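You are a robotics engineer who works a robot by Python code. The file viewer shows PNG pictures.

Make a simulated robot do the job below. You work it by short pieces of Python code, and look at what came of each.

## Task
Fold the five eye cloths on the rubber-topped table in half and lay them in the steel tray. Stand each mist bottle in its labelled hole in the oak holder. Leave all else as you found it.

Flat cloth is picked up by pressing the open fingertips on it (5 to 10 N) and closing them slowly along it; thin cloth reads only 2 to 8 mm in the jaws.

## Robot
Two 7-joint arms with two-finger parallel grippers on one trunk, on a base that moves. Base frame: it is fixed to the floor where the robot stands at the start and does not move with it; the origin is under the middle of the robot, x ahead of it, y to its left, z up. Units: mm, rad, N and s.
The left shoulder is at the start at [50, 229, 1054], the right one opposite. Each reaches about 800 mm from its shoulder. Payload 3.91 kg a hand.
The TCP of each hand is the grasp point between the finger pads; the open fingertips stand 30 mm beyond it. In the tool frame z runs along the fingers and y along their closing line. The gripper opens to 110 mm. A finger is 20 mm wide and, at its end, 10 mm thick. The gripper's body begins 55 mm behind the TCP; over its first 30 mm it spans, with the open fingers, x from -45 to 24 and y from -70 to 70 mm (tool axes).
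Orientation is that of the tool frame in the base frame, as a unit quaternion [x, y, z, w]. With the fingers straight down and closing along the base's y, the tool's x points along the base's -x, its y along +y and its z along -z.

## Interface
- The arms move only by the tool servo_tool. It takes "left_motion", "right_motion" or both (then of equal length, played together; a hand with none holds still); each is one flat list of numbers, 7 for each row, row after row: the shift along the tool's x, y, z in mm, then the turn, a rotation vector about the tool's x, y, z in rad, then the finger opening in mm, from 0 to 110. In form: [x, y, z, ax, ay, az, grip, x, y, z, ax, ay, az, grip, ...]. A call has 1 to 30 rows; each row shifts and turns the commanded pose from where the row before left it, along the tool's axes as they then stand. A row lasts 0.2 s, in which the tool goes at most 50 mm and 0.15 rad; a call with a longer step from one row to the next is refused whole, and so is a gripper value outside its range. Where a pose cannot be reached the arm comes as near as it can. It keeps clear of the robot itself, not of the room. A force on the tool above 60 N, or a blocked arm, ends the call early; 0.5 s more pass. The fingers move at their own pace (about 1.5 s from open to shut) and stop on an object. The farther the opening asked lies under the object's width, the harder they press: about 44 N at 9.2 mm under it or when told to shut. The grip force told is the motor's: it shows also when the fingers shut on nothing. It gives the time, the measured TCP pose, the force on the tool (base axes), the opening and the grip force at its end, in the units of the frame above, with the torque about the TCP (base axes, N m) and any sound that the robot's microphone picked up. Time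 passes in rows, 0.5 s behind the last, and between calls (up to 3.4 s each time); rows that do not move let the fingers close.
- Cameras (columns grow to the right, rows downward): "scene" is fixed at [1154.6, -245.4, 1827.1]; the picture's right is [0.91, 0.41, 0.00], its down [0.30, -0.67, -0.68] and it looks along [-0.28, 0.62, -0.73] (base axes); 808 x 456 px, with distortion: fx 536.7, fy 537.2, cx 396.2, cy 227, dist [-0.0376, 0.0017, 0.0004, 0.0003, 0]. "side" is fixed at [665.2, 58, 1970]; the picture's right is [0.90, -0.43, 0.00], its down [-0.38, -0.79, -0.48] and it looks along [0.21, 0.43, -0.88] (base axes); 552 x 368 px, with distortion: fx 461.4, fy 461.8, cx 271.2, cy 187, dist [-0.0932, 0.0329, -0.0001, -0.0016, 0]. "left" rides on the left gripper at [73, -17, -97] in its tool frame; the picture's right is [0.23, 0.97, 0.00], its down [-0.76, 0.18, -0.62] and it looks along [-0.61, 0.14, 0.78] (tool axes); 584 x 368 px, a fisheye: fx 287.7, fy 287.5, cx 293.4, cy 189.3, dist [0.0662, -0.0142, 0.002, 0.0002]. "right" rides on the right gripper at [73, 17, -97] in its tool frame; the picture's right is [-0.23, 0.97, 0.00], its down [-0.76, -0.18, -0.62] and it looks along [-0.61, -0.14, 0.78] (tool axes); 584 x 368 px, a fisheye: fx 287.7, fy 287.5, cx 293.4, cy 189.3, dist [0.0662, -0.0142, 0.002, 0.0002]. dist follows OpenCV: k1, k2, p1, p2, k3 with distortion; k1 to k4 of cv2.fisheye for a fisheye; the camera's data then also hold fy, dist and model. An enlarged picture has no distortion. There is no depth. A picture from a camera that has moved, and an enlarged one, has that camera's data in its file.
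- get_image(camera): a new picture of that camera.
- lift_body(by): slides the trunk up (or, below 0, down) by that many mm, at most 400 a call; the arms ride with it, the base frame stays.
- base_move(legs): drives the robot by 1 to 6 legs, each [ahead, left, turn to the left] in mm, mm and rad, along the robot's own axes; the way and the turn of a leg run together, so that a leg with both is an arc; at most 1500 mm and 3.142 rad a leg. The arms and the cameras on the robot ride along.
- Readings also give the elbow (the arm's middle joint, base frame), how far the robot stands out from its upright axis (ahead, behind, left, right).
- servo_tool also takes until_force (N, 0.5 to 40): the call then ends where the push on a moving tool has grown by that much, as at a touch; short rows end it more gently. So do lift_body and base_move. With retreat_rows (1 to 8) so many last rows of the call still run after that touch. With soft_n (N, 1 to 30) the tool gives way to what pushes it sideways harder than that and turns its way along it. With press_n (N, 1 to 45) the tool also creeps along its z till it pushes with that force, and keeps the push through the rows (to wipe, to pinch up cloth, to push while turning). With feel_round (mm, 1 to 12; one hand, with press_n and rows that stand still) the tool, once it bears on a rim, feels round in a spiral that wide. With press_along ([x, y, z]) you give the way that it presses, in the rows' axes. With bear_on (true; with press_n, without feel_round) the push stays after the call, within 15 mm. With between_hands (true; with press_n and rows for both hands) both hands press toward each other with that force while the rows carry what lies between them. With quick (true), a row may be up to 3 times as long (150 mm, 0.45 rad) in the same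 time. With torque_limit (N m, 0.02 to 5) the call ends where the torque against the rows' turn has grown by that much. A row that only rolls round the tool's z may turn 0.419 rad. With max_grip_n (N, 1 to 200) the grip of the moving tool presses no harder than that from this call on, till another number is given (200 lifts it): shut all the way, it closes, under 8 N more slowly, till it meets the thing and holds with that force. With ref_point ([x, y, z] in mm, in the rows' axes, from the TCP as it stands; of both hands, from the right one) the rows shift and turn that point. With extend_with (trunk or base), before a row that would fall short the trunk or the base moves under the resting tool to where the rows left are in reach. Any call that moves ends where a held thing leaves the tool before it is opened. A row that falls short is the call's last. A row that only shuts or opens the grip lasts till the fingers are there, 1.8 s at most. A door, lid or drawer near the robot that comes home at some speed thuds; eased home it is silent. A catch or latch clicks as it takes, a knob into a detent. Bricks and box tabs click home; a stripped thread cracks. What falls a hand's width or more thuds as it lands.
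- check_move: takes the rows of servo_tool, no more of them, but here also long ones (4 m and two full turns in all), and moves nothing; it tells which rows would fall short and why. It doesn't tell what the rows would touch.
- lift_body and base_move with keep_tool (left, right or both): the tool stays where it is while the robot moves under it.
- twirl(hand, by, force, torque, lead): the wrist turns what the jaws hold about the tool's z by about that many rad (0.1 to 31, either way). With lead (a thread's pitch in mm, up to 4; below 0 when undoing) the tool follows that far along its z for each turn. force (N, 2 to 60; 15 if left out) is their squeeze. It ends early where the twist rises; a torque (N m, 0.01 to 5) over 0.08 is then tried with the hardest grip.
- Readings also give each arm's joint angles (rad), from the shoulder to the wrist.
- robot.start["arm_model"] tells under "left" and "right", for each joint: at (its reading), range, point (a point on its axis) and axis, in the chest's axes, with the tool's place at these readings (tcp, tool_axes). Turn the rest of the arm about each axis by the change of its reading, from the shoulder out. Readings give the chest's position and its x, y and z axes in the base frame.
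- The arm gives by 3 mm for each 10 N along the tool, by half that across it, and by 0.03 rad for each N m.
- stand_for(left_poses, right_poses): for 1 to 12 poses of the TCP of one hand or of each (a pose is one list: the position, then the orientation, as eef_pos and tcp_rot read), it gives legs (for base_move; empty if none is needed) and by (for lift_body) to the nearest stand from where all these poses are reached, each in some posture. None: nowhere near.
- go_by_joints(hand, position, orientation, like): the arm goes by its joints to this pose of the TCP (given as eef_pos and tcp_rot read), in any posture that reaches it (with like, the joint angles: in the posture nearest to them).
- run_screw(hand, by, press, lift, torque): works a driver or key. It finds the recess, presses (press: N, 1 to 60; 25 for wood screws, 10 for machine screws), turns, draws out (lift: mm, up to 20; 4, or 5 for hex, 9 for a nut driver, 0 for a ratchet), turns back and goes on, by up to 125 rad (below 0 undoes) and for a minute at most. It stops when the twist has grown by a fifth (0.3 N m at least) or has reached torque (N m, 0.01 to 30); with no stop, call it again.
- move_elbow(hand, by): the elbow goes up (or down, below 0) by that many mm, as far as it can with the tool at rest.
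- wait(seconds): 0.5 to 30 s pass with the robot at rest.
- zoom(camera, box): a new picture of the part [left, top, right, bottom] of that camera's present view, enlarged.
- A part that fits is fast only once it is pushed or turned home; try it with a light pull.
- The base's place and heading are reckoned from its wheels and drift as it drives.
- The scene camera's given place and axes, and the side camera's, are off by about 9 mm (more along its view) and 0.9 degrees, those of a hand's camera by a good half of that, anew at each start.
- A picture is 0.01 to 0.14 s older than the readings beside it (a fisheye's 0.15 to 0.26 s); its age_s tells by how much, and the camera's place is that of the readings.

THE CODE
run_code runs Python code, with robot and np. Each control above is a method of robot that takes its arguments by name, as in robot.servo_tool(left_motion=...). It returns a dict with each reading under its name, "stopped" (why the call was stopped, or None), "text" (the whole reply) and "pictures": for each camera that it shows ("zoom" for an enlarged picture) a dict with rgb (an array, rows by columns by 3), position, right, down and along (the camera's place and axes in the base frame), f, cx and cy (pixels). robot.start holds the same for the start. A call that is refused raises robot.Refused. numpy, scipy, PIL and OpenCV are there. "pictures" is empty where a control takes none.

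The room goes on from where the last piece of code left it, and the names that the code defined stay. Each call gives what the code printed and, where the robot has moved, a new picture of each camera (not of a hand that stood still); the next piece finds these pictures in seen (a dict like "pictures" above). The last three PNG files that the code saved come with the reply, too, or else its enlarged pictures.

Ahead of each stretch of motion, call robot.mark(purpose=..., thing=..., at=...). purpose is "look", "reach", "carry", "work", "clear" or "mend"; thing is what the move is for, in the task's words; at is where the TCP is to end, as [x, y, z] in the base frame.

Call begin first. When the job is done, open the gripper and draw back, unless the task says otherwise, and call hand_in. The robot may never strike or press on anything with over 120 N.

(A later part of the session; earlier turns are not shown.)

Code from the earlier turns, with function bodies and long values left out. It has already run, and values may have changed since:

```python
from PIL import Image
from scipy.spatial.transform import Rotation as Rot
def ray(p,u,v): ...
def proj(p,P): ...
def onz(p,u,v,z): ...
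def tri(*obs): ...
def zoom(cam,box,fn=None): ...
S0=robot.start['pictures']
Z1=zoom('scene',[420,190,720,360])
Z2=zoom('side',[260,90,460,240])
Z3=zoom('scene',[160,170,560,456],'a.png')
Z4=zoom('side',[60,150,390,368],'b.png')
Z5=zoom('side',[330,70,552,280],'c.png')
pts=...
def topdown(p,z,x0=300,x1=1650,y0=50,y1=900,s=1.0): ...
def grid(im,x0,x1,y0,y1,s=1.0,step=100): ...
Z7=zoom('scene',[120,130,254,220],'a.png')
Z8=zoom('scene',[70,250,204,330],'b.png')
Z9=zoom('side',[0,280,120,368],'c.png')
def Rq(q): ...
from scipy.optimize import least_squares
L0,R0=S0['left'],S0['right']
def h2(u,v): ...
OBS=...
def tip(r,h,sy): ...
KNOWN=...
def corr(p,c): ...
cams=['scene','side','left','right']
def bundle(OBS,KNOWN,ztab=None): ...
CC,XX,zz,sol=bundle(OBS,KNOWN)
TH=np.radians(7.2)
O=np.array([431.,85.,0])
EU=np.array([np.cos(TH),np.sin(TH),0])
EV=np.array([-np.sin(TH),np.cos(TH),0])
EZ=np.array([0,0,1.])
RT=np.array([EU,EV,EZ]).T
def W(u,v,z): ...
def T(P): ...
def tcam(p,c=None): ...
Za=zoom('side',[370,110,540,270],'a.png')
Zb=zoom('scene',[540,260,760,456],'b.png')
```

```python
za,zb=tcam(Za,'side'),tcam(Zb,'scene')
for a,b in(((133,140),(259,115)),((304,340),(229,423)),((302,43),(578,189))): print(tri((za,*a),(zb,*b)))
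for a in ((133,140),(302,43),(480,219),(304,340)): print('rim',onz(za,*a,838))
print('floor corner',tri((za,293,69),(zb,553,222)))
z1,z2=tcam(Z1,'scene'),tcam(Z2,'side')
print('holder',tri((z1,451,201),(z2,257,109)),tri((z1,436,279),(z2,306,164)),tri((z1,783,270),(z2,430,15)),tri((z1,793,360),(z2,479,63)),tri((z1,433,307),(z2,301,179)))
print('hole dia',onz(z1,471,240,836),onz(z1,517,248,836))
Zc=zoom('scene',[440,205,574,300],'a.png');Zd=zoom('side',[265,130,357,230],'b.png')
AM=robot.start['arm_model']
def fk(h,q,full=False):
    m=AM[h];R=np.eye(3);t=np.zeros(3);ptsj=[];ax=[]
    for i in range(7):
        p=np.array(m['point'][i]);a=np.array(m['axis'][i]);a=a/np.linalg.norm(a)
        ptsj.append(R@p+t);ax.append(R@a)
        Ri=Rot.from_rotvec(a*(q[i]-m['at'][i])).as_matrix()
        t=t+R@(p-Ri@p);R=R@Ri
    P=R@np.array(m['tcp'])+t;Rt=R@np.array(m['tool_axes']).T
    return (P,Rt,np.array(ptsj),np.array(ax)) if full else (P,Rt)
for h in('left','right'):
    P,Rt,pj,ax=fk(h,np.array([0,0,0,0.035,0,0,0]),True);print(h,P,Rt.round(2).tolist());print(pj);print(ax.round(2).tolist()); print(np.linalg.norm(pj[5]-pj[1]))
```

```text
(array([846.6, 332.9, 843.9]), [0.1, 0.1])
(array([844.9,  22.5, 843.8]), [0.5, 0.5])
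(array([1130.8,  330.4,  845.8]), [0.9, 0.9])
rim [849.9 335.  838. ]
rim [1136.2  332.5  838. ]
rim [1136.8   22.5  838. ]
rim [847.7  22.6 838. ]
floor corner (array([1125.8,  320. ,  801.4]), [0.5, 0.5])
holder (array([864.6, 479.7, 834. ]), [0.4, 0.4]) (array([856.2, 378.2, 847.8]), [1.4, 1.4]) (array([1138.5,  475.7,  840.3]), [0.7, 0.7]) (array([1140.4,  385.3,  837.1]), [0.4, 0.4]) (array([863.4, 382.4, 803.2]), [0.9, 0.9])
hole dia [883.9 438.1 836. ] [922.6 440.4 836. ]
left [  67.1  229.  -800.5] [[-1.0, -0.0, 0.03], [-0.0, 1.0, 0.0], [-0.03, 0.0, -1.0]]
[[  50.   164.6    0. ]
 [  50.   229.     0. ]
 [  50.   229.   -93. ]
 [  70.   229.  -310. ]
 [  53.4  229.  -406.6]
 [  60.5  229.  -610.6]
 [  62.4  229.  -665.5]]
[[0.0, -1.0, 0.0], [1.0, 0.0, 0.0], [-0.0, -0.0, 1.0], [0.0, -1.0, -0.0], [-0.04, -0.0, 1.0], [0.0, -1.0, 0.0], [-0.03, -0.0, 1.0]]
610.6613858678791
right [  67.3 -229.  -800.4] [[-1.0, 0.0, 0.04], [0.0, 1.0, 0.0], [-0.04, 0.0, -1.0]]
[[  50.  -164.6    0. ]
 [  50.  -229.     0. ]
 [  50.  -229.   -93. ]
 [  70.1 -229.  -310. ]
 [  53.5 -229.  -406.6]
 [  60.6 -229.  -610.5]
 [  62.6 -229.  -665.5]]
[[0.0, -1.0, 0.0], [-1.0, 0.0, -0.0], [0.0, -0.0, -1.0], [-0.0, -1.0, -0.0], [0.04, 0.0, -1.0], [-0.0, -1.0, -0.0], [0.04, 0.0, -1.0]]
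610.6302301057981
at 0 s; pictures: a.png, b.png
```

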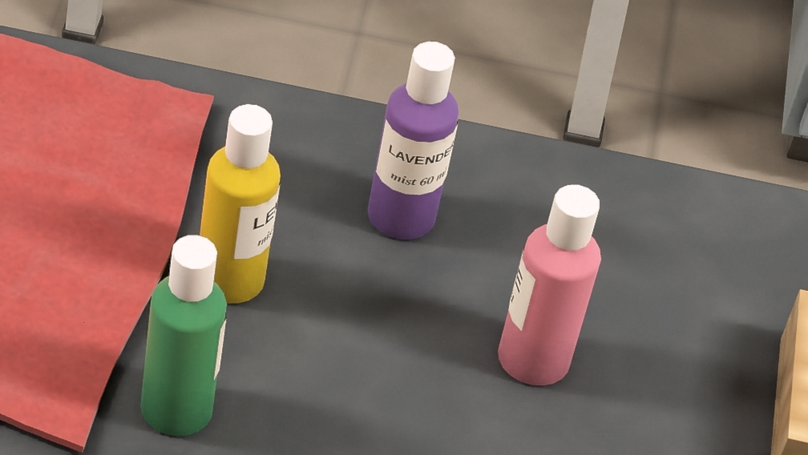

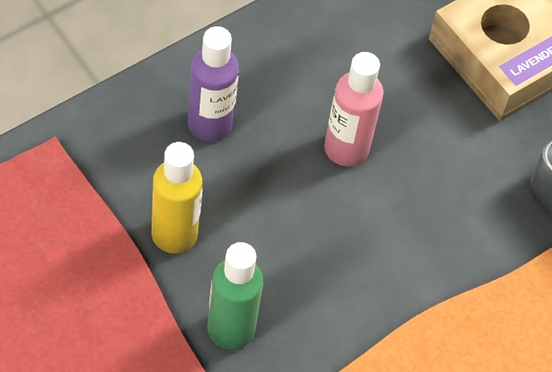

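```python
def onplane(p,u,v,n,c):
    o,d=ray(p,u,v);n=np.array(n,float);return o+d*(c-o@n)/(d@n)
sc=corr(S0['scene'],CC['scene'])
for y in (90,120,150): print('knee front',onplane(sc,176,364,[0,1,0],y),'hip?',onplane(sc,78,275,[0,1,0],y))
def Rtool(lean=0.,xdir=+1,side=0.):
    # robot axes; closing line ahead; tool x to the left (xdir=+1). lean>0: hand body leans toward the robot
    x=np.array([0,xdir,0.]);z=np.array([0,0,-1.]);y=np.cross(z,x)
    return Rot.from_rotvec([0,-lean,0]).as_matrix()@Rot.from_rotvec([side,0,0]).as_matrix()@np.array([x,y,z]).T
def ik(h,P,R,q0,w=0.02):
    lo,hi=np.array(AM[h]['range']).T;mid=(lo+hi)/2
    def f(q):
        p,r=fk(h,q);return np.r_[(p-P),200*Rot.from_matrix(r@R.T).as_rotvec(),w*20*((q-mid)/((hi-lo)/2))**3]
    s=least_squares(f,np.clip(q0,lo+.01,hi-.01),bounds=(lo,hi))
    return s.x,np.linalg.norm(s.fun[:6]),np.min(np.minimum(s.x-lo,hi-s.x))
q0={h:np.array(robot.start[h+'_joint angles']) for h in('left','right')}
for cz in(1054,1150,1230):
    print('chest',cz)
    for name,fw,lat,z,lean in[('pinch',487,0,833,0),('lift',487,0,1000,0),('far start',620,-100,950,0),('far end',520,-100,840,.43),('near start',350,-100,950,0),('near end',470,-100,840,-.43),('red',630,0,833,0)]:
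        out=[]
        for h,s in(('left',1),('right',-1)):
            q,e,m=ik(h,np.array([fw,lat+s*102,z-cz]),Rtool(lean),q0[h]+np.r_[np.zeros(6),-1.5*s]);out.append((np.round(q,2).tolist(),round(e,1),round(m,2)))
        print(' ',name,out)
```

```text
knee front [418.6  90.  725.4] hip? [258.7  90.  977.1]
knee front [353.8 120.  627.6] hip? [179.8 120.  901.4]
knee front [289.  150.  529.8] hip? [100.9 150.  825.8]
chest 1054
  pinch [([-1.15, 2.57, 0.96, 1.8, 1.84, -1.0, -0.51], np.float64(47.0), np.float64(0.0)), ([1.65, 0.48, -1.78, 1.59, -1.5, 1.4, -0.48], np.float64(0.0), np.float64(0.61))]
  lift [([-1.15, 2.57, 1.42, 1.63, 1.92, -1.54, -0.53], np.float64(27.2), np.float64(0.0)), ([2.05, 0.44, -1.82, 1.49, -1.14, 1.57, -0.57], np.float64(0.0), np.float64(0.44))]
  far start [([-1.15, 2.57, 1.22, 1.59, 1.89, -1.0, -0.63], np.float64(146.3), np.float64(0.0)), ([1.8, 0.34, -1.79, 0.8, -1.32, 1.62, -1.12], np.float64(0.0), np.float64(0.38))]
  far end [([-1.15, 2.57, 1.01, 1.97, 1.29, -0.78, -0.09], np.float64(103.3), np.float64(0.0)), ([1.53, 0.85, -1.65, 1.87, -2.02, 1.27, -0.46], np.float64(0.0), np.float64(0.64))]
  near start [([-1.15, 2.57, 1.43, 2.12, 1.91, -1.27, -0.07], np.float64(60.4), np.float64(0.0)), ([2.01, 0.98, -1.75, 2.2, -1.27, 1.58, -0.37], np.float64(0.0), np.float64(0.32))]
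  near end [([-1.15, 2.57, 1.02, 1.81, 2.21, -1.01, -0.58], np.float64(130.9), np.float64(0.0)), ([1.7, 0.58, -1.92, 1.35, -1.12, 1.65, -0.86], np.float64(0.0), np.float64(0.35))]
  red [([-1.15, 2.57, 0.91, 1.55, 1.93, -0.84, -0.78], np.float64(117.4), np.float64(0.0)), ([1.55, 0.08, -1.67, 0.6, -1.5, 1.49, -1.05], np.float64(0.0), np.float64(0.48))]
chest 1150
  pinch [([-1.15, 2.57, 0.72, 1.87, 1.75, -0.68, -0.48], np.float64(86.6), np.float64(0.0)), ([1.41, 0.46, -1.74, 1.51, -1.71, 1.32, -0.49], np.float64(0.0), np.float64(0.69))]
  lift [([-1.15, 2.57, 1.16, 1.73, 1.89, -1.25, -0.52], np.float64(31.1), np.float64(0.0)), ([1.83, 0.48, -1.8, 1.58, -1.34, 1.46, -0.5], np.float64(0.0), np.float64(0.54))]
  far start [([-1.15, 2.57, 1.02, 1.67, 1.86, -0.79, -0.61], np.float64(161.5), np.float64(0.0)), ([1.62, 0.37, -1.72, 0.86, -1.45, 1.5, -1.09], np.float64(0.0), np.float64(0.51))]
  far end [([-1.15, 2.57, 0.8, 2.0, 1.12, -0.57, 0.04], np.float64(143.8), np.float64(0.0)), ([1.28, 0.81, -1.63, 1.78, -2.23, 1.14, -0.43], np.float64(0.0), np.float64(0.63))]
  near start [([-1.15, 2.57, 1.15, 2.19, 1.74, -0.99, -0.05], np.float64(75.2), np.float64(0.0)), ([1.68, 0.99, -1.73, 2.24, -1.57, 1.48, -0.33], np.float64(0.0), np.float64(0.27))]
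  near end [([-1.15, 2.57, 0.83, 1.88, 2.16, -0.77, -0.62], np.float64(164.4), np.float64(0.0)), ([1.46, 0.54, -1.84, 1.25, -1.28, 1.56, -0.9], np.float64(0.0), np.float64(0.44))]
  red [([-1.15, 2.57, 0.72, 1.63, 1.9, -0.6, -0.75], np.float64(154.0), np.float64(0.0)), ([1.36, -0.03, -1.58, 0.36, -1.64, 1.37, -1.17], np.float64(0.0), np.float64(0.33))]
chest 1230
  pinch [([-1.15, 2.57, 0.56, 1.91, 1.66, -0.48, -0.44], np.float64(134.0), np.float64(0.0)), ([1.22, 0.4, -1.71, 1.36, -1.84, 1.24, -0.55], np.float64(0.0), np.float64(0.77))]
  lift [([-1.15, 2.57, 0.94, 1.81, 1.83, -0.97, -0.51], np.float64(49.8), np.float64(0.0)), ([1.63, 0.48, -1.77, 1.58, -1.52, 1.39, -0.48], np.float64(0.0), np.float64(0.61))]
  far start [([-1.15, 2.57, 0.87, 1.73, 1.83, -0.62, -0.59], np.float64(186.9), np.float64(0.0)), ([1.45, 0.34, -1.66, 0.8, -1.56, 1.4, -1.11], np.float64(0.0), np.float64(0.61))]
  far end [([-1.15, 2.57, 0.66, 2.01, 0.99, -0.44, 0.15], np.float64(189.5), np.float64(0.0)), ([1.11, 0.74, -1.64, 1.63, -2.37, 1.01, -0.42], np.float64(0.0), np.float64(0.49))]
  near start [([-1.15, 2.57, 0.92, 2.22, 1.59, -0.76, -0.03], np.float64(102.4), np.float64(0.0)), ([1.39, 0.98, -1.7, 2.19, -1.82, 1.41, -0.33], np.float64(0.0), np.float64(0.32))]
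  near end [([-1.15, 2.57, 0.69, 1.93, 2.12, -0.6, -0.65], np.float64(204.2), np.float64(0.0)), ([1.26, 0.47, -1.76, 1.07, -1.41, 1.5, -0.98], np.float64(0.0), np.float64(0.51))]
  red [([-1.15, 2.57, 0.59, 1.69, 1.86, -0.45, -0.71], np.float64(197.1), np.float64(0.0)), ([1.22, -0.14, -1.55, 0.13, -1.69, 1.19, -1.28], np.float64(13.1), np.float64(0.1))]
at 0 s; pictures: none, as the robot has not moved
```

```python
ST=dict(robot.start); LOG=[]
def upd(r,show=True):
    for k,v in r.items():
        if k not in('pictures','text'): ST[k]=v
    LOG.append(r)
    if show: rep(r)
    return r
def rep(r):
    print('t',r.get('t'),'stopped',r.get('stopped'),'base',r.get('robot x, y, heading'),'chest',r.get('chest position'))
    for h in('left','right'):
        if h+'_eef_pos' in r: print(' ',h,'T',TT(r[h+'_eef_pos']),'F',r[h+'_force'],'gap',r[h+'_finger_gap'],'gf',r[h+'_grip_force'],'q',r[h+'_joint angles'])
    known=('t:','left_','right_','trunk travel','robot x','stands out','chest ')
    ex=[l for l in r['text'].split('\n') if not l.startswith(known)]
    if ex: print('  NOTE',ex)
# told frame -> table frame (with drift correction DR: x,y,angle in table frame)
DR=np.zeros(3)
def Rz(a): return Rot.from_rotvec([0,0,a]).as_matrix()
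def TT(P): return Rz(DR[2])@T(P)+np.r_[DR[:2],0]
def WW(p): return W(*(Rz(-DR[2])@(np.array(p,float)-np.r_[DR[:2],0])))
def RTT(R): return Rz(DR[2]-TH)@R
def RWW(R): return Rz(TH-DR[2])@R
def base_T():
    x,y,a=ST['robot x, y, heading'];return np.r_[TT([x,y,0])[:2],a-TH+DR[2]]
def legs_to(poses):
    c=base_T();L=[]
    for p in poses:
        p=np.array(p,float);da=p[2]-c[2];k=1 if abs(da)<1e-6 else np.sin(da/2)/(da/2)
        d=(Rz(-(c[2]+da/2))@np.r_[p[:2]-c[:2],0])[:2]/k
        L.append([float(d[0]),float(d[1]),float(da)]);c=p
    return L
L=legs_to([(-345,410,0)]);print(L)
robot.mark(purpose='reach',thing='teal eye cloth',at=WW([147,538,833]).tolist())
r=upd(robot.base_move(legs=L));print(base_T(),r['stands out'])
```

```text
[[64.12725527625537, 444.6498332449531, 0.12466370614359173]]
t 4.5 stopped None base [34.5, 437.5, 0.127] chest [35.3, 437.4, 1054.6]
  left T [ -23.8  780.5 1030.5] F [0.1, -0.1, 0.0] gap 110.0 gf 0.0 q [0.096, 1.936, 0.251, 2.033, 2.063, -1.7, 0.518]
  right T [  66.5  425.6 1018.2] F [0.2, 0.3, 0.1] gap 110.0 gf 0.1 q [1.946, 0.161, -1.541, 1.501, -1.201, 1.686, -1.775]
[-349.2  399.4    0. ] [460.0, 300.0, 590.0, 310.0]
at 4 s; pictures: scene, right, left, side
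```

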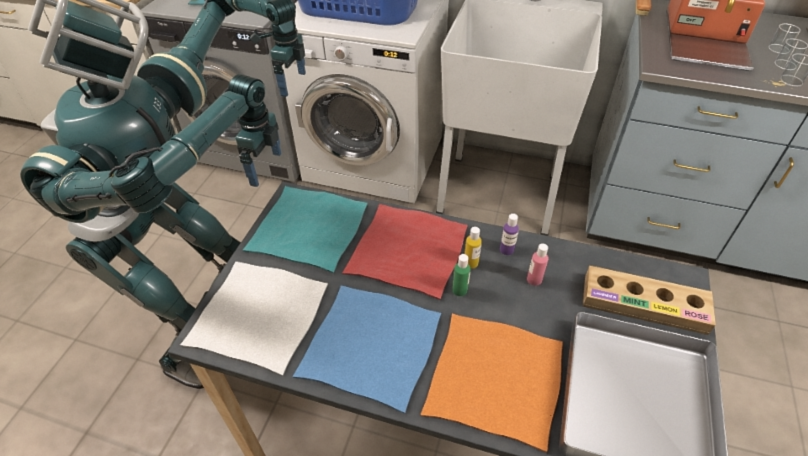

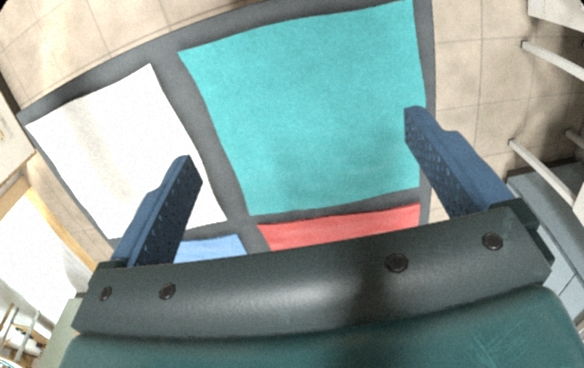

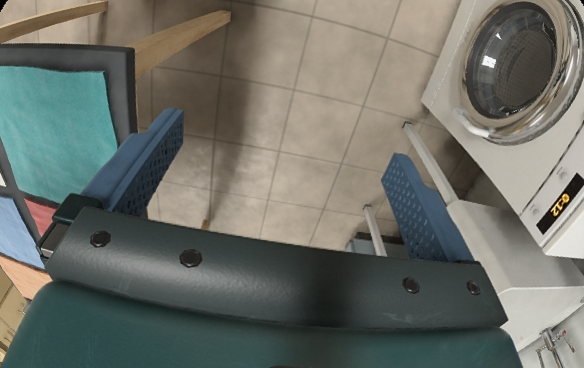

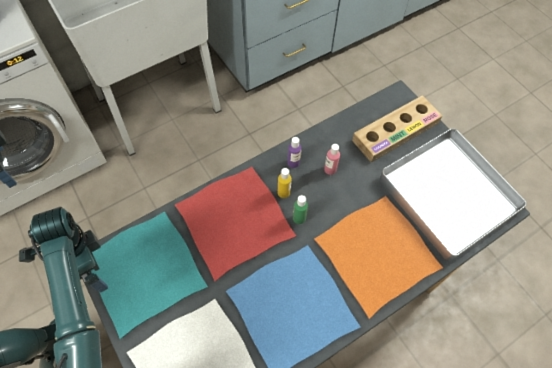

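```python
def hcam(p,h):
    q=corr(p,CC[h])
    for k in('right','down','along'): q[k]=RTT(np.array(q[k]))
    q['position']=TT(q['position']);return q
XT={k:T(v) for k,v in XX.items()}
def td(p,z,box,s=2,fn=None,step=50):
    im=grid(topdown(p,z,*box,s=s),*box,s=s,step=step)
    if fn: Image.fromarray(im).save(fn)
    return im
pr=hcam(seen['right'],'right')
td(pr,804,(-50,350,0,620),1.6,'a.png')
for k,uv in dict(teal_d=(178,52),teal_c=(250,215),teal_b=(420,186),wh_a=(150,63),wh_d=(26,125),wh_b=(228,220),red_d=(257,224),red_a=(420,204)).items(): print(k,onz(pr,*uv,804),XT[k])
Zs=zoom('scene',[200,60,334,200],'b.png');zs=tcam(Zs,'scene')
for h in('left','right'): print(h,[proj(zs,TT(tip(ST,h,s)))[0] for s in(-60,60)])
Zs2=zoom('scene',[0,60,300,400],'c.png')
```

```text
teal_d [ 23.6 306.6 804. ] [ 22.4 310.1 805.4]
teal_c [270.7 309.1 804. ] [270.3 312.  804.2]
teal_b [273.3 562.2 804. ] [271.5 562.4 804.5]
wh_a [ 23.7 269.2 804. ] [ 22.7 270.8 804.3]
wh_d [ 23.2  17.1 804. ] [ 21.   21.  806.1]
wh_b [273.4 271.9 804. ] [270.7 272.9 804.9]
red_d [291.3 313.4 804. ] [292.7 314.3 804. ]
red_a [309.1 563.9 804. ] [306.8 566.9 804.1]
left [array([457.2, 114.3]), array([515.4,  44.5])]
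right [array([362.6, 409.5]), array([435.7, 309.5])]
at 4 s; pictures: a.png, b.png, c.png
```

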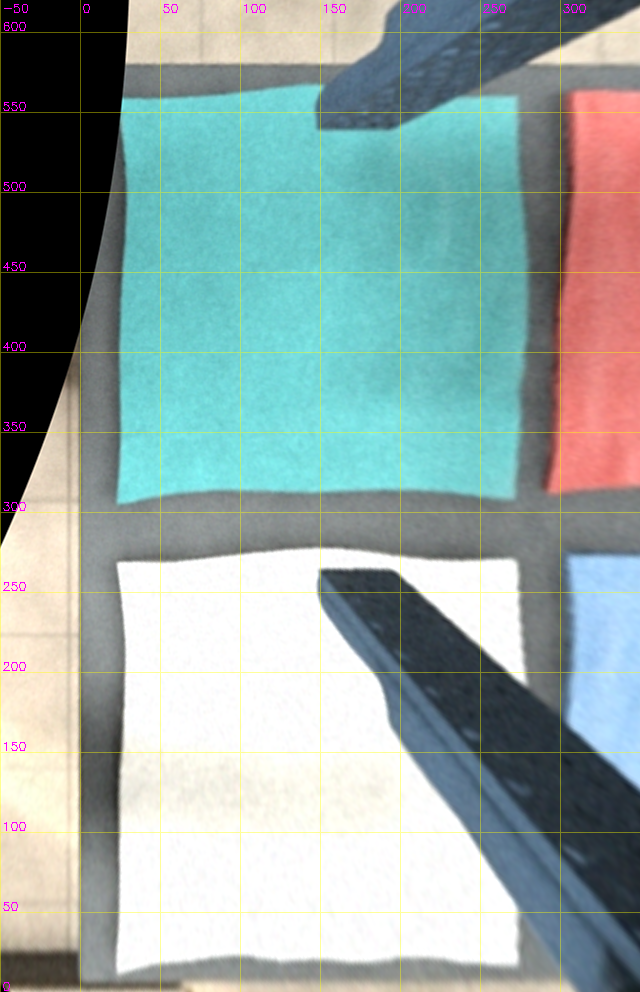

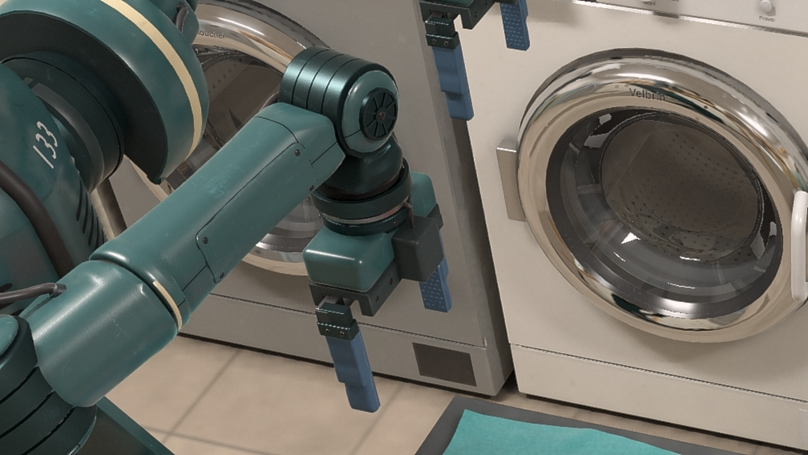

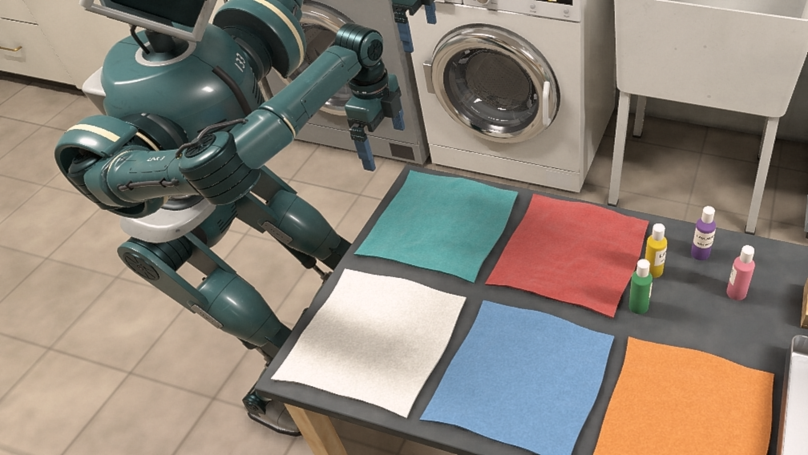

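```python
from scipy.interpolate import PchipInterpolator, CubicSpline
from scipy.spatial.transform import Slerp
def pose(h): return TT(ST[h+'_eef_pos']),RTT(Rq(ST[h+'_tcp_rot']))
GR={'left':110.,'right':110.}
def rows_from(h,seq,start=None):
    P,R=start or pose(h);out=[]
    for p,r,g in seq:
        out+=list(R.T@(np.array(p)-P))+list(Rot.from_matrix(R.T@r).as_rotvec())+[float(g)];P,R=np.array(p),r
    return [float(x) for x in out]
def curve(h,wps,start=None):
    P,R=start or pose(h);g=GR[h];Ps=[P];Rs=[R];Gs=[g]
    for w in wps:
        Ps.append(np.array(w[0],float));Rs.append(w[1] if len(w)>1 and w[1] is not None else Rs[-1]);Gs.append(w[2] if len(w)>2 and w[2] is not None else Gs[-1])
    return np.array(Ps),Rs,np.array(Gs,float)
def plan(wl=None,wr=None,v=40.,w=.12,ease=True,nmin=1,starts={}):
    C={h:curve(h,x,starts.get(h)) for h,x in(('left',wl),('right',wr)) if x is not None}
    seg=np.max([[max(np.linalg.norm(Ps[i+1]-Ps[i])/v,Rot.from_matrix(Rs[i].T@Rs[i+1]).magnitude()/w,1e-3) for i in range(len(Ps)-1)] for Ps,Rs,Gs in C.values()],0)
    s=np.r_[0,np.cumsum(seg)]
    n=max(nmin,int(np.ceil(s[-1]+(1 if ease else 0))))
    while True:
        wt=np.ones(n)
        if ease and n>2: wt[0]=wt[-1]=.5
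        ts=np.minimum(np.cumsum(wt)/wt.sum()*s[-1],s[-1]);out={};ok=True
        for h,(Ps,Rs,Gs) in C.items():
            pp=PchipInterpolator(s,Ps)(ts);rr=Slerp(s,Rot.from_matrix(Rs))(ts).as_matrix();gg=np.interp(ts,s,Gs)
            seq=list(zip(pp,rr,gg));rw=np.array(rows_from(h,seq,starts.get(h))).reshape(-1,7)
            if np.linalg.norm(rw[:,:3],axis=1).max()>49.5 or np.linalg.norm(rw[:,3:6],axis=1).max()>.148: ok=False
            out[h]=rw
        if ok: return out
        n+=1
def args(pl): return {h+'_motion':[float(x) for x in np.ravel(r)] for h,r in pl.items()}
def chk(pl):
    r=robot.check_move(**args(pl));print('CHECK',r['text'][:700]);return r
def run(pl,show=True,**kw):
    r=robot.servo_tool(**args(pl),**kw)
    for h,rw in pl.items(): GR[h]=float(np.array(rw).reshape(-1,7)[-1,6])
    return upd(r,show)
def quatW(R): return Rot.from_matrix(RWW(R)).as_quat().tolist()
R_end=Rtool()   # robot faces +u
pl=plan(wr=[([149,337,900],R_end,46)]);print(len(pl['right']));c=chk(pl);print(c.keys())
```

```text
15
CHECK every row is in reach
dict_keys(['stopped', 'text', 'every row is in reach', 'pictures'])
at 4 s; pictures: scene, side
```

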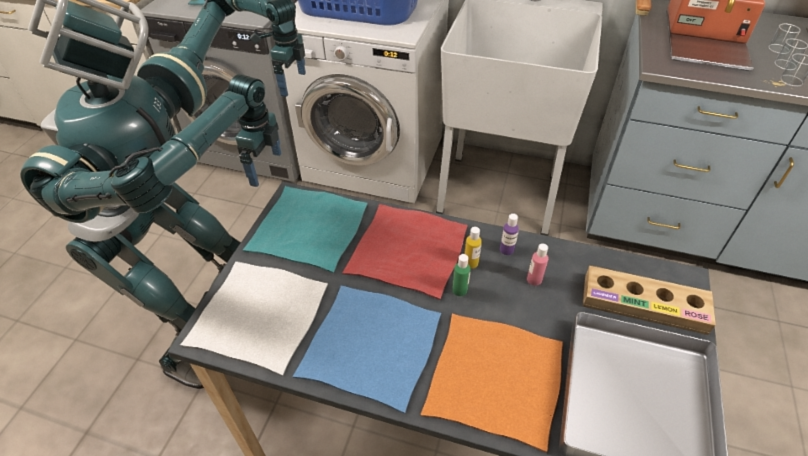

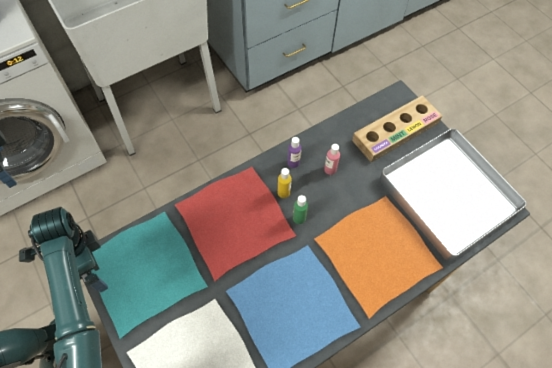

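```python
c=chk(plan(wl=[([149,544,900],R_end,46)],wr=[([149,337,900],R_end,46)]))
b=base_T()
def to_chest(P,R):
    b=base_T();return Rz(-b[2])@(np.array(P)-np.r_[b[:2],ST['chest position'][2]]),Rz(-b[2])@R
qL,e,m=ik('left',*to_chest([149,544,910],R_end),np.array([1.65,.48,-1.78,1.59,1.64,-1.4,-.48]));print(qL.round(2).tolist(),e,m)
qa=np.array(ST['left_joint angles'])
for t in np.linspace(0,1,9):
    P,R,pj,ax=fk('left',qa+(qL-qa)*t,True);print(P+np.r_[b[:2],1054],R[:,2].round(2).tolist(),pj[3]+np.r_[b[:2],1054])
```

```text
CHECK left hand would fall short: row 15 (row 15: joint 1, 2 at its end (1 is at the shoulder); short by 14.0 mm and 0.052 rad; another posture of the arm reaches the last pose; with extend_with the robot looks for a place from which the rows are in reach)
[1.79, 0.58, -1.73, 1.58, 1.75, -1.53, -0.59] 0.0003379895764936018 0.47846692201247065
[ -25.9  782.  1029.3] [-0.0, -0.01, -1.0] [-291.   916.2 1170.7]
[-16.5 800.8 998.7] [0.03, -0.18, -0.98] [-298.4  932.5 1117.5]
[  3.1 794.9 963.1] [0.04, -0.33, -0.94] [-283.9  938.4 1066.4]
[ 31.  765.3 931.6] [0.02, -0.43, -0.9] [-250.2  933.9 1025.6]
[ 61.6 717.7 909.9] [-0.03, -0.49, -0.87] [-202.8  919.1 1002. ]
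[ 88.9 661.1 898.9] [-0.09, -0.47, -0.88] [-149.6  895.1  999.5]
[110.3 606.8 896. ] [-0.12, -0.38, -0.92] [ -98.8  863.1 1018.5]
[128.4 565.  898.8] [-0.09, -0.22, -0.97] [ -58.4  824.6 1056.6]
[149.2 543.3 909.4] [0.0, -0.0, -1.0] [ -34.3  781.3 1108.5]
at 4 s; pictures: scene, side
```

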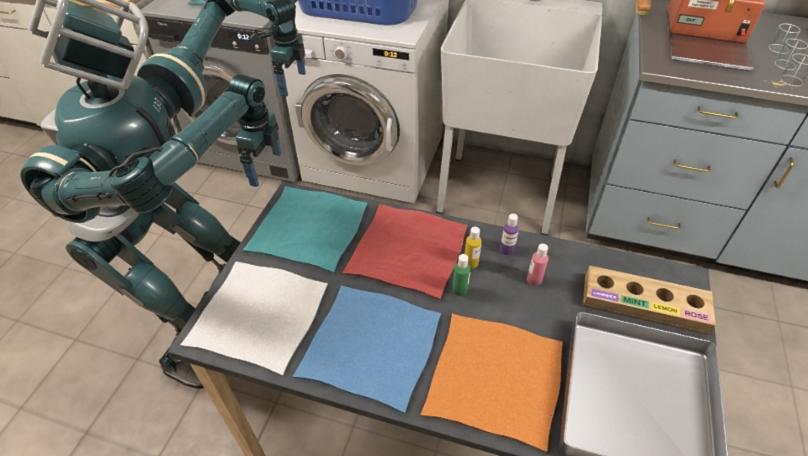

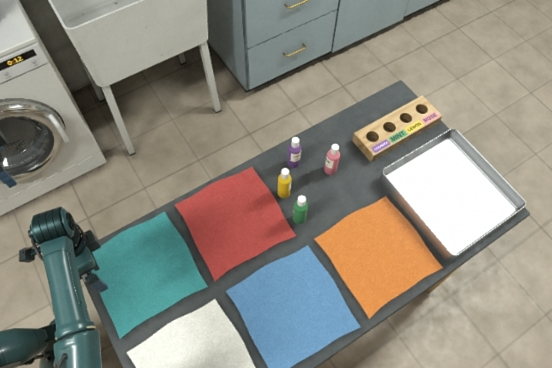

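```python
robot.mark(purpose='reach',thing='teal eye cloth',at=WW([149,337,833]).tolist())
r=run(plan(wr=[([149,337,915],R_end,46)]))
robot.mark(purpose='reach',thing='teal eye cloth',at=WW([149,544,833]).tolist())
r=upd(robot.go_by_joints(hand='left',position=WW([149,544,915]).tolist(),orientation=quatW(R_end),like=qL.tolist()))
```

```text
t 7.8 stopped None base [34.5, 437.7, 0.127] chest [35.3, 437.8, 1054.8]
  left T [ -23.7  780.9 1030.4] F [0.0, 0.2, 0.0] gap 110.0 gf 0.1 q [0.096, 1.936, 0.251, 2.035, 2.061, -1.7, 0.518]
  right T [149.9 337.2 914.3] F [0.1, 0.2, -0.2] gap 45.6 gf 0.0 q [1.85, 0.337, -1.815, 1.457, -1.292, 1.459, -0.501]
  NOTE ["right joints allow a turn about the tool's z of: [3.84, -2.443]"]
t 11.8 stopped None base [34.5, 437.7, 0.127] chest [35.3, 437.7, 1054.5]
  left T [149.4 544.4 914.9] F [0.0, 0.2, 0.1] gap 110.0 gf 0.0 q [1.749, 0.59, -1.665, 1.576, 1.724, -1.58, -0.585]
  right T [149.8 337.4 914.7] F [-0.2, 0.1, 0.0] gap 45.6 gf 0.1 q [1.854, 0.337, -1.817, 1.457, -1.288, 1.457, -0.504]
at 12 s; pictures: scene, right, left, side
```

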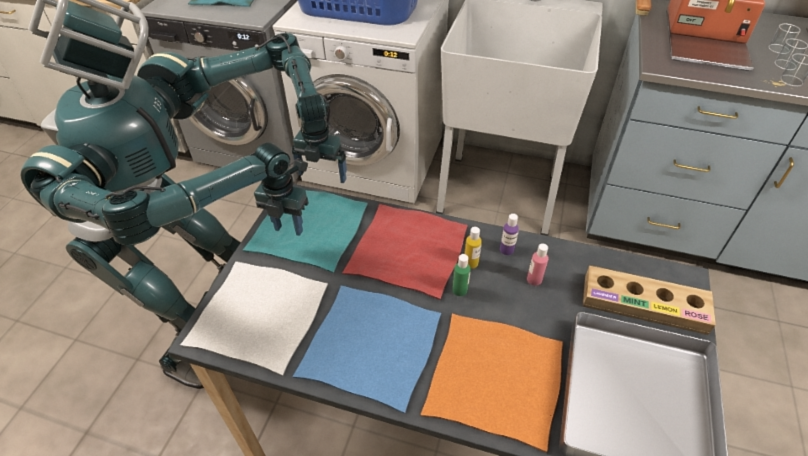

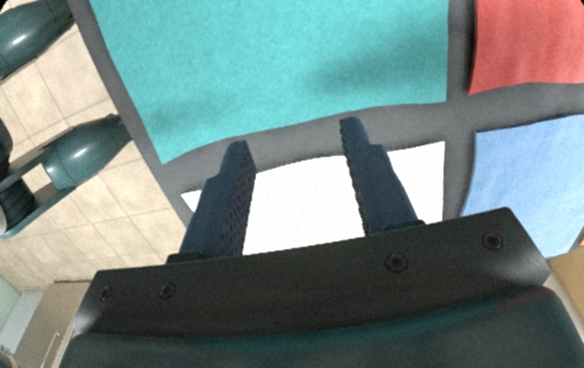

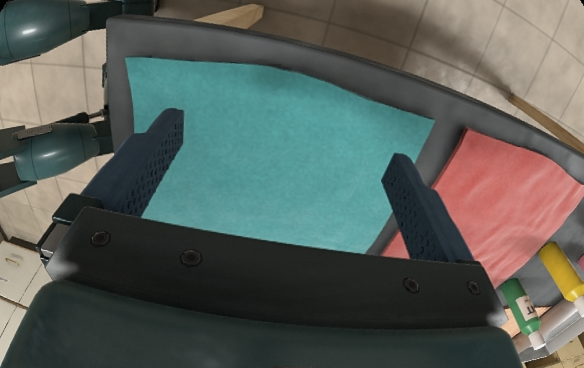

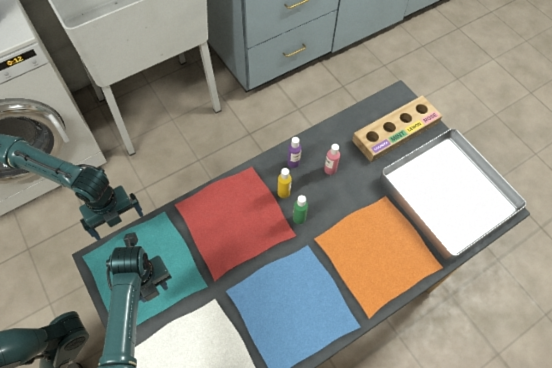

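```python
pr=hcam(seen['right'],'right');pl_=hcam(seen['left'],'left')
for z in (800,804,808):
    print(z)
    a=[onz(pr,*uv,z) for uv in((162,164),(446,100),(470,94),(180,193),(445,141),(477,131))]
    b=[onz(pl_,*uv,z) for uv in((125,57),(434,120),(467,128))]
    print(' right',np.array(a)[:,:2].round(1).tolist(),np.linalg.norm(a[0]-a[1]))
    print(' left',np.array(b)[:,:2].round(1).tolist(),np.linalg.norm(b[0]-b[1]))
td(pr,804,(0,300,250,480),3,'a.png',25);td(pl_,804,(0,300,400,600),3,'b.png',25)
```

```text
800
 right [[14.9, 296.5], [270.3, 302.3], [292.9, 304.7], [16.2, 260.3], [271.5, 262.4], [303.9, 267.4]] 255.42933986664693
 left [[16.2, 549.8], [272.8, 554.4], [308.3, 557.7]] 256.6664344542235
804
 right [[17.8, 298.5], [268.3, 304.2], [290.5, 306.6], [19.1, 263.0], [269.5, 265.1], [301.3, 270.0]] 250.57891890490683
 left [[18.5, 551.0], [270.2, 555.6], [305.1, 558.8]] 251.8297907265518
808
 right [[20.7, 300.6], [266.3, 306.1], [288.1, 308.5], [21.9, 265.7], [267.5, 267.8], [298.7, 272.6]] 245.7284979431667
 left [[20.7, 552.3], [267.7, 556.8], [301.8, 559.9]] 246.99314699888004
at 12 s; pictures: a.png, b.png
```

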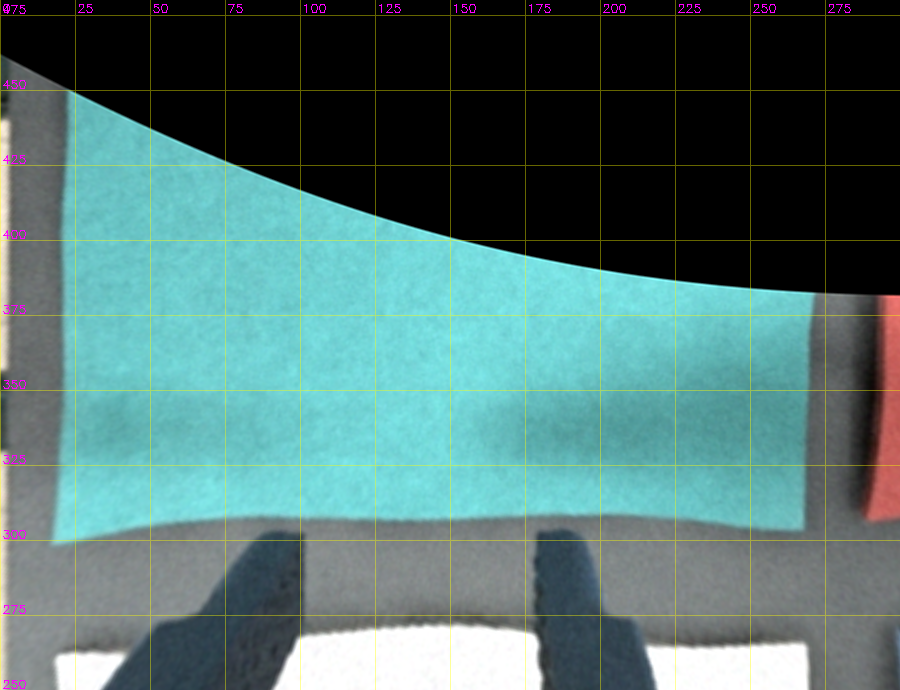

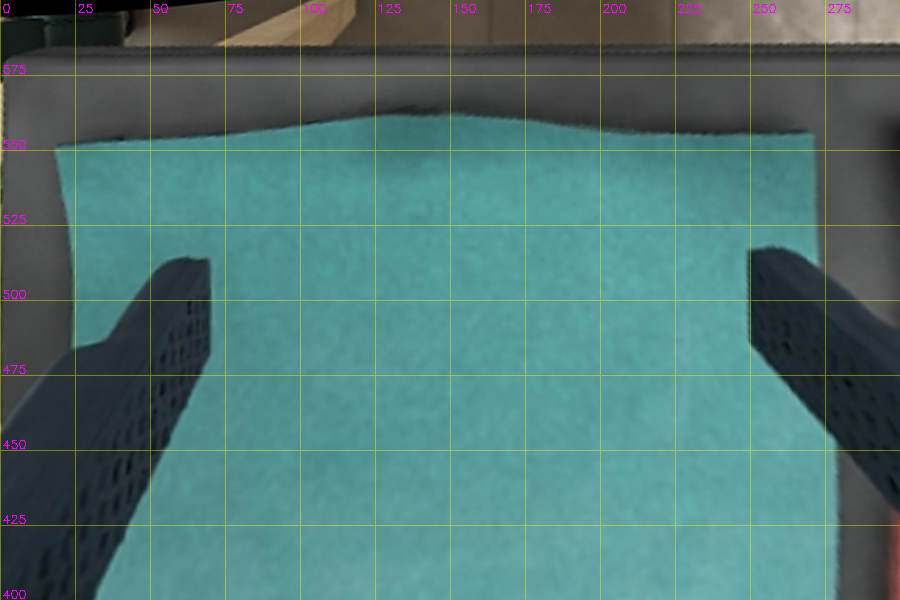

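```python
robot.mark(purpose='reach',thing='teal eye cloth',at=WW([147,538,833]).tolist())
r=run(plan(wl=[([147,538,841],R_end,46)],wr=[([145.5,331,841],R_end,46)],v=16))
def still(gs,hands=('left','right')): return {h:np.array([[0,0,0,0,0,0,g] for g in gs],float) for h in hands}
robot.mark(purpose='work',thing='teal eye cloth',at=WW([147,538,833]).tolist())
r=run(still([46]*5),press_n=7)
```

```text
t 13.4 stopped None base [34.5, 437.7, 0.127] chest [35.3, 437.7, 1055.0]
  left T [147.4 537.5 841.2] F [-0.1, 0.0, 0.1] gap 45.6 gf 0.0 q [1.627, 0.578, -1.723, 1.597, 1.609, -1.45, -0.555]
  right T [145.3 331.  840.3] F [0.0, 0.2, 0.1] gap 45.6 gf 0.1 q [1.737, 0.354, -1.883, 1.503, -1.395, 1.333, -0.473]
  NOTE ["left joints allow a turn about the tool's z of: [2.443, -3.491]", "right joints allow a turn about the tool's z of: [3.665, -2.443]"]
t 14.6 stopped None base [34.5, 437.6, 0.127] chest [33.9, 437.8, 1055.0]
  left T [146.9 537.8 835.2] F [-0.3, 1.0, 6.5] gap 45.6 gf 0.0 q [1.613, 0.576, -1.726, 1.593, 1.599, -1.44, -0.555]
  right T [145.  330.9 831. ] F [-0.4, -1.5, 10.1] gap 45.6 gf 0.1 q [1.717, 0.351, -1.89, 1.497, -1.41, 1.316, -0.471]
  NOTE ["left joints allow a turn about the tool's z of: [2.443, -3.491]", "right joints allow a turn about the tool's z of: [3.491, -2.443]"]
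at 15 s; pictures: scene, right, left, side
```

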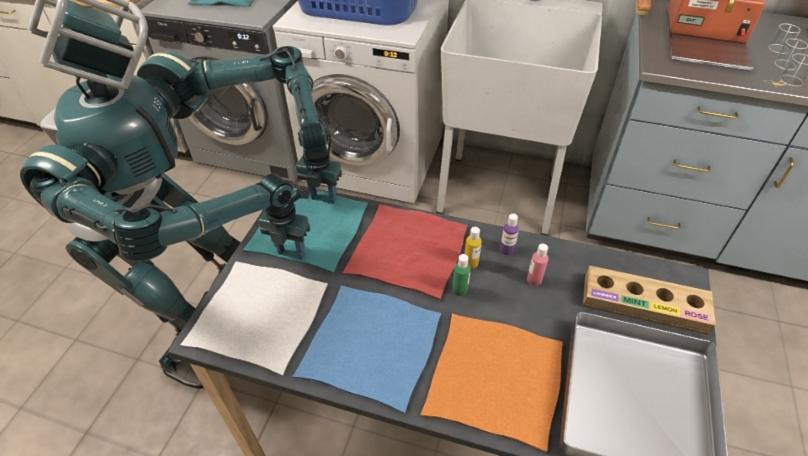

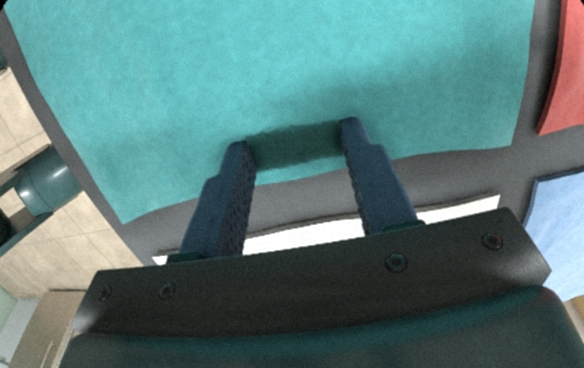

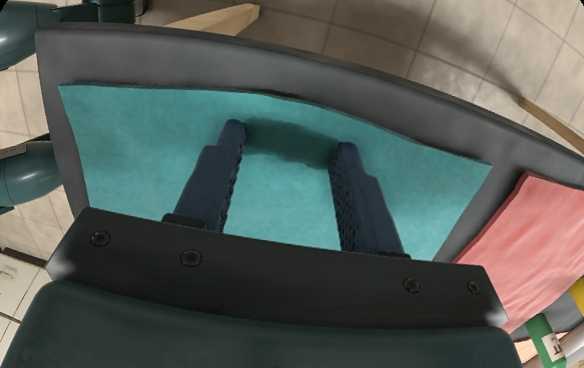

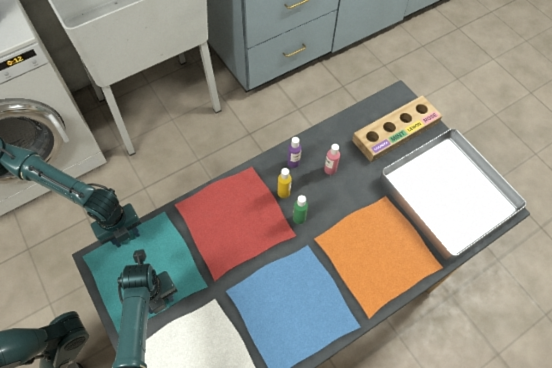

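```python
r=run(still([42,38,34,30,26,22,18,14,10,5,0,0,0]),press_n=7)
```

```text
t 24.2 stopped None base [34.5, 437.7, 0.127] chest [33.9, 437.8, 1054.8]
  left T [146.6 537.1 835.3] F [-2.6, 0.4, 7.1] gap 6.7 gf 5.4 q [1.609, 0.579, -1.721, 1.599, 1.597, -1.438, -0.557]
  right T [144.6 331.6 831.3] F [-0.4, -1.1, 7.2] gap 5.9 gf 7.3 q [1.717, 0.349, -1.887, 1.497, -1.412, 1.319, -0.466]
  NOTE ["left joints allow a turn about the tool's z of: [2.443, -3.491]", "right joints allow a turn about the tool's z of: [3.491, -2.443]"]
at 24 s; pictures: scene, right, left, side
```

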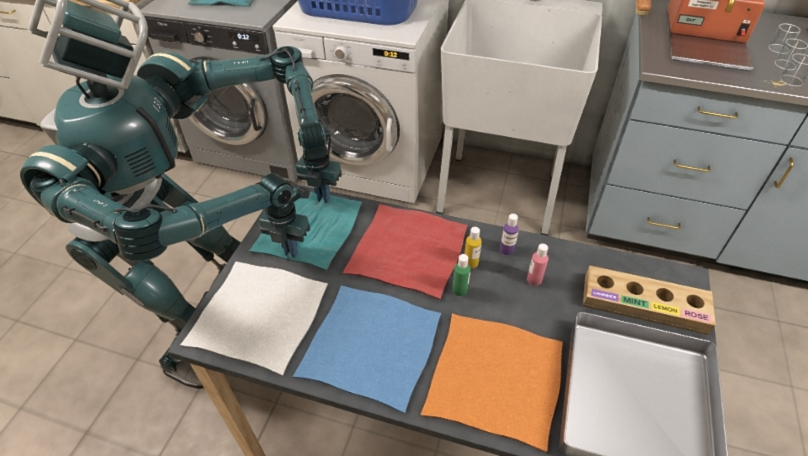

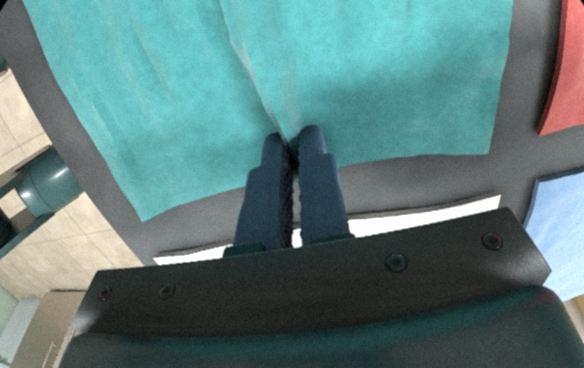

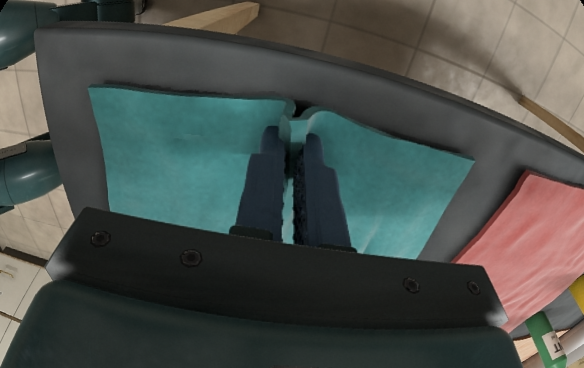

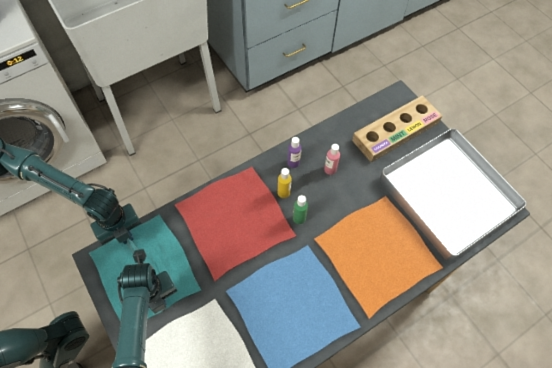

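```python
a=zoom('left',[220,70,370,200],'a.png');a=zoom('right',[200,40,380,200],'b.png');a=zoom('scene',[240,170,380,280],'c.png')
print(LOG[-1]['text'])
```

```text
t: 24.2
left_eef_pos: [509.1, 636.2, 835.3]
left_tcp_rot: [0.663, 0.749, 0.002, 0.003]
left_force: [-2.6, 0.4, 7.1]
left_mean force: [-2.13, 0.17, 7.06]
left_moment: [0.0, 0.08, 0.02]
left_finger_gap: 6.7
left_grip_force: 5.4
left_joint angles: [1.609, 0.579, -1.721, 1.599, 1.597, -1.438, -0.557]
left_elbow: [306.1, 856.0, 1063.2]
right_eef_pos: [532.9, 432.1, 831.3]
right_tcp_rot: [0.663, 0.749, 0.001, 0.002]
right_force: [-0.4, -1.1, 7.2]
right_mean force: [-0.62, -0.68, 7.08]
right_moment: [0.01, 0.0, 0.01]
right_finger_gap: 5.9
right_grip_force: 7.3
right_joint angles: [1.717, 0.349, -1.887, 1.497, -1.412, 1.319, -0.466]
right_elbow: [417.1, 164.9, 1092.0]
left joints allow a turn about the tool's z of: [2.443, -3.491]
right joints allow a turn about the tool's z of: [3.491, -2.443]
trunk travel left (down, up): [-274.0, 229.0]
robot x, y, heading: [34.5, 437.7, 0.127]
stands out: [550.0, 300.0, 450.0, 390.0]
chest position: [33.9, 437.8, 1054.8]
chest axes: [[0.9926, 0.1215, 0.0014], [-0.1215, 0.9926, 0.0001], [-0.0014, -0.0003, 1.0]]
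at 24 s; pictures: a.png, b.png, c.png
```

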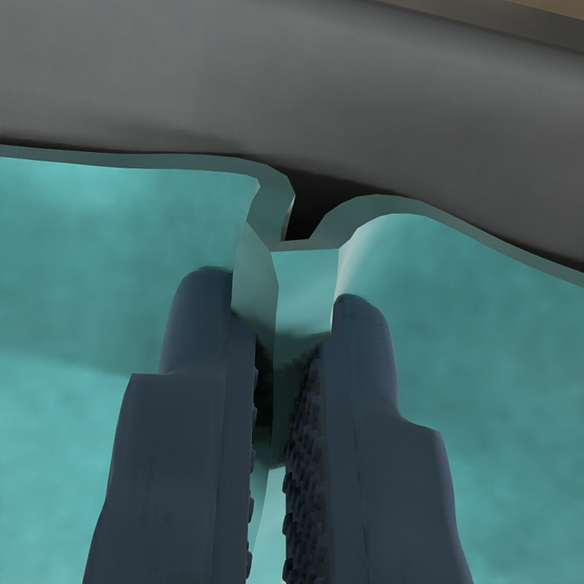

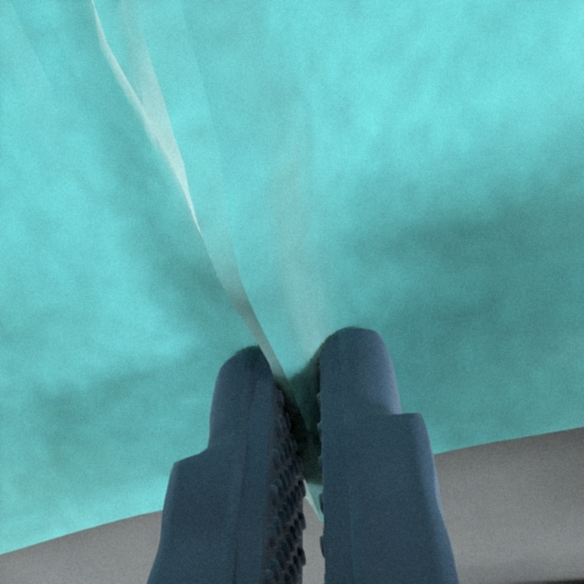

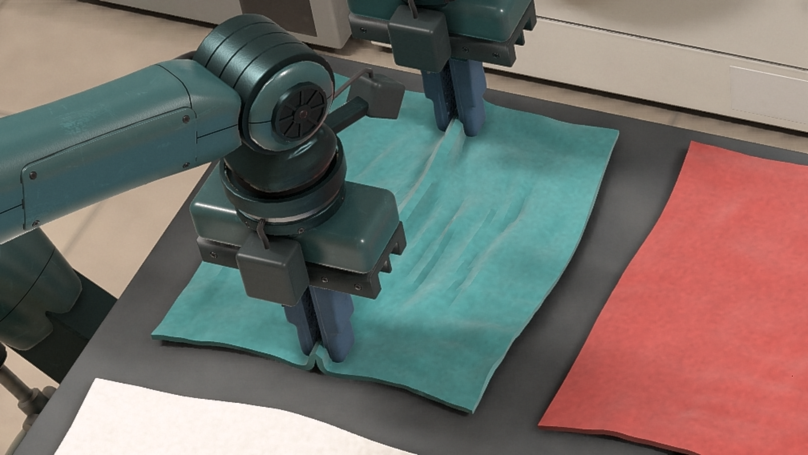

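```python
robot.mark(purpose='work',thing='teal eye cloth',at=WW([147,538,1005]).tolist())
r=run(plan(wl=[([147,538,1007],R_end,0)],wr=[([145,331,1003],R_end,0)],v=20))
a=zoom('scene',[220,130,400,290],'a.png')
```

```text
t 26.7 stopped None base [34.5, 437.7, 0.127] chest [35.3, 437.6, 1054.7]
  left T [ 147.3  537.9 1003.9] F [0.1, -0.7, 0.0] gap 4.0 gf 44.0 q [1.862, 0.543, -1.553, 1.491, 1.812, -1.758, -0.593]
  right T [146.2 330.4 999.8] F [-0.1, 1.1, -0.3] gap 5.7 gf 5.5 q [1.958, 0.342, -1.71, 1.391, -1.206, 1.635, -0.546]
  NOTE ["left joints allow a turn about the tool's z of: [2.443, -3.665]", "right joints allow a turn about the tool's z of: [3.84, -2.443]"]
at 27 s; pictures: scene, right, left, side, a.png
```

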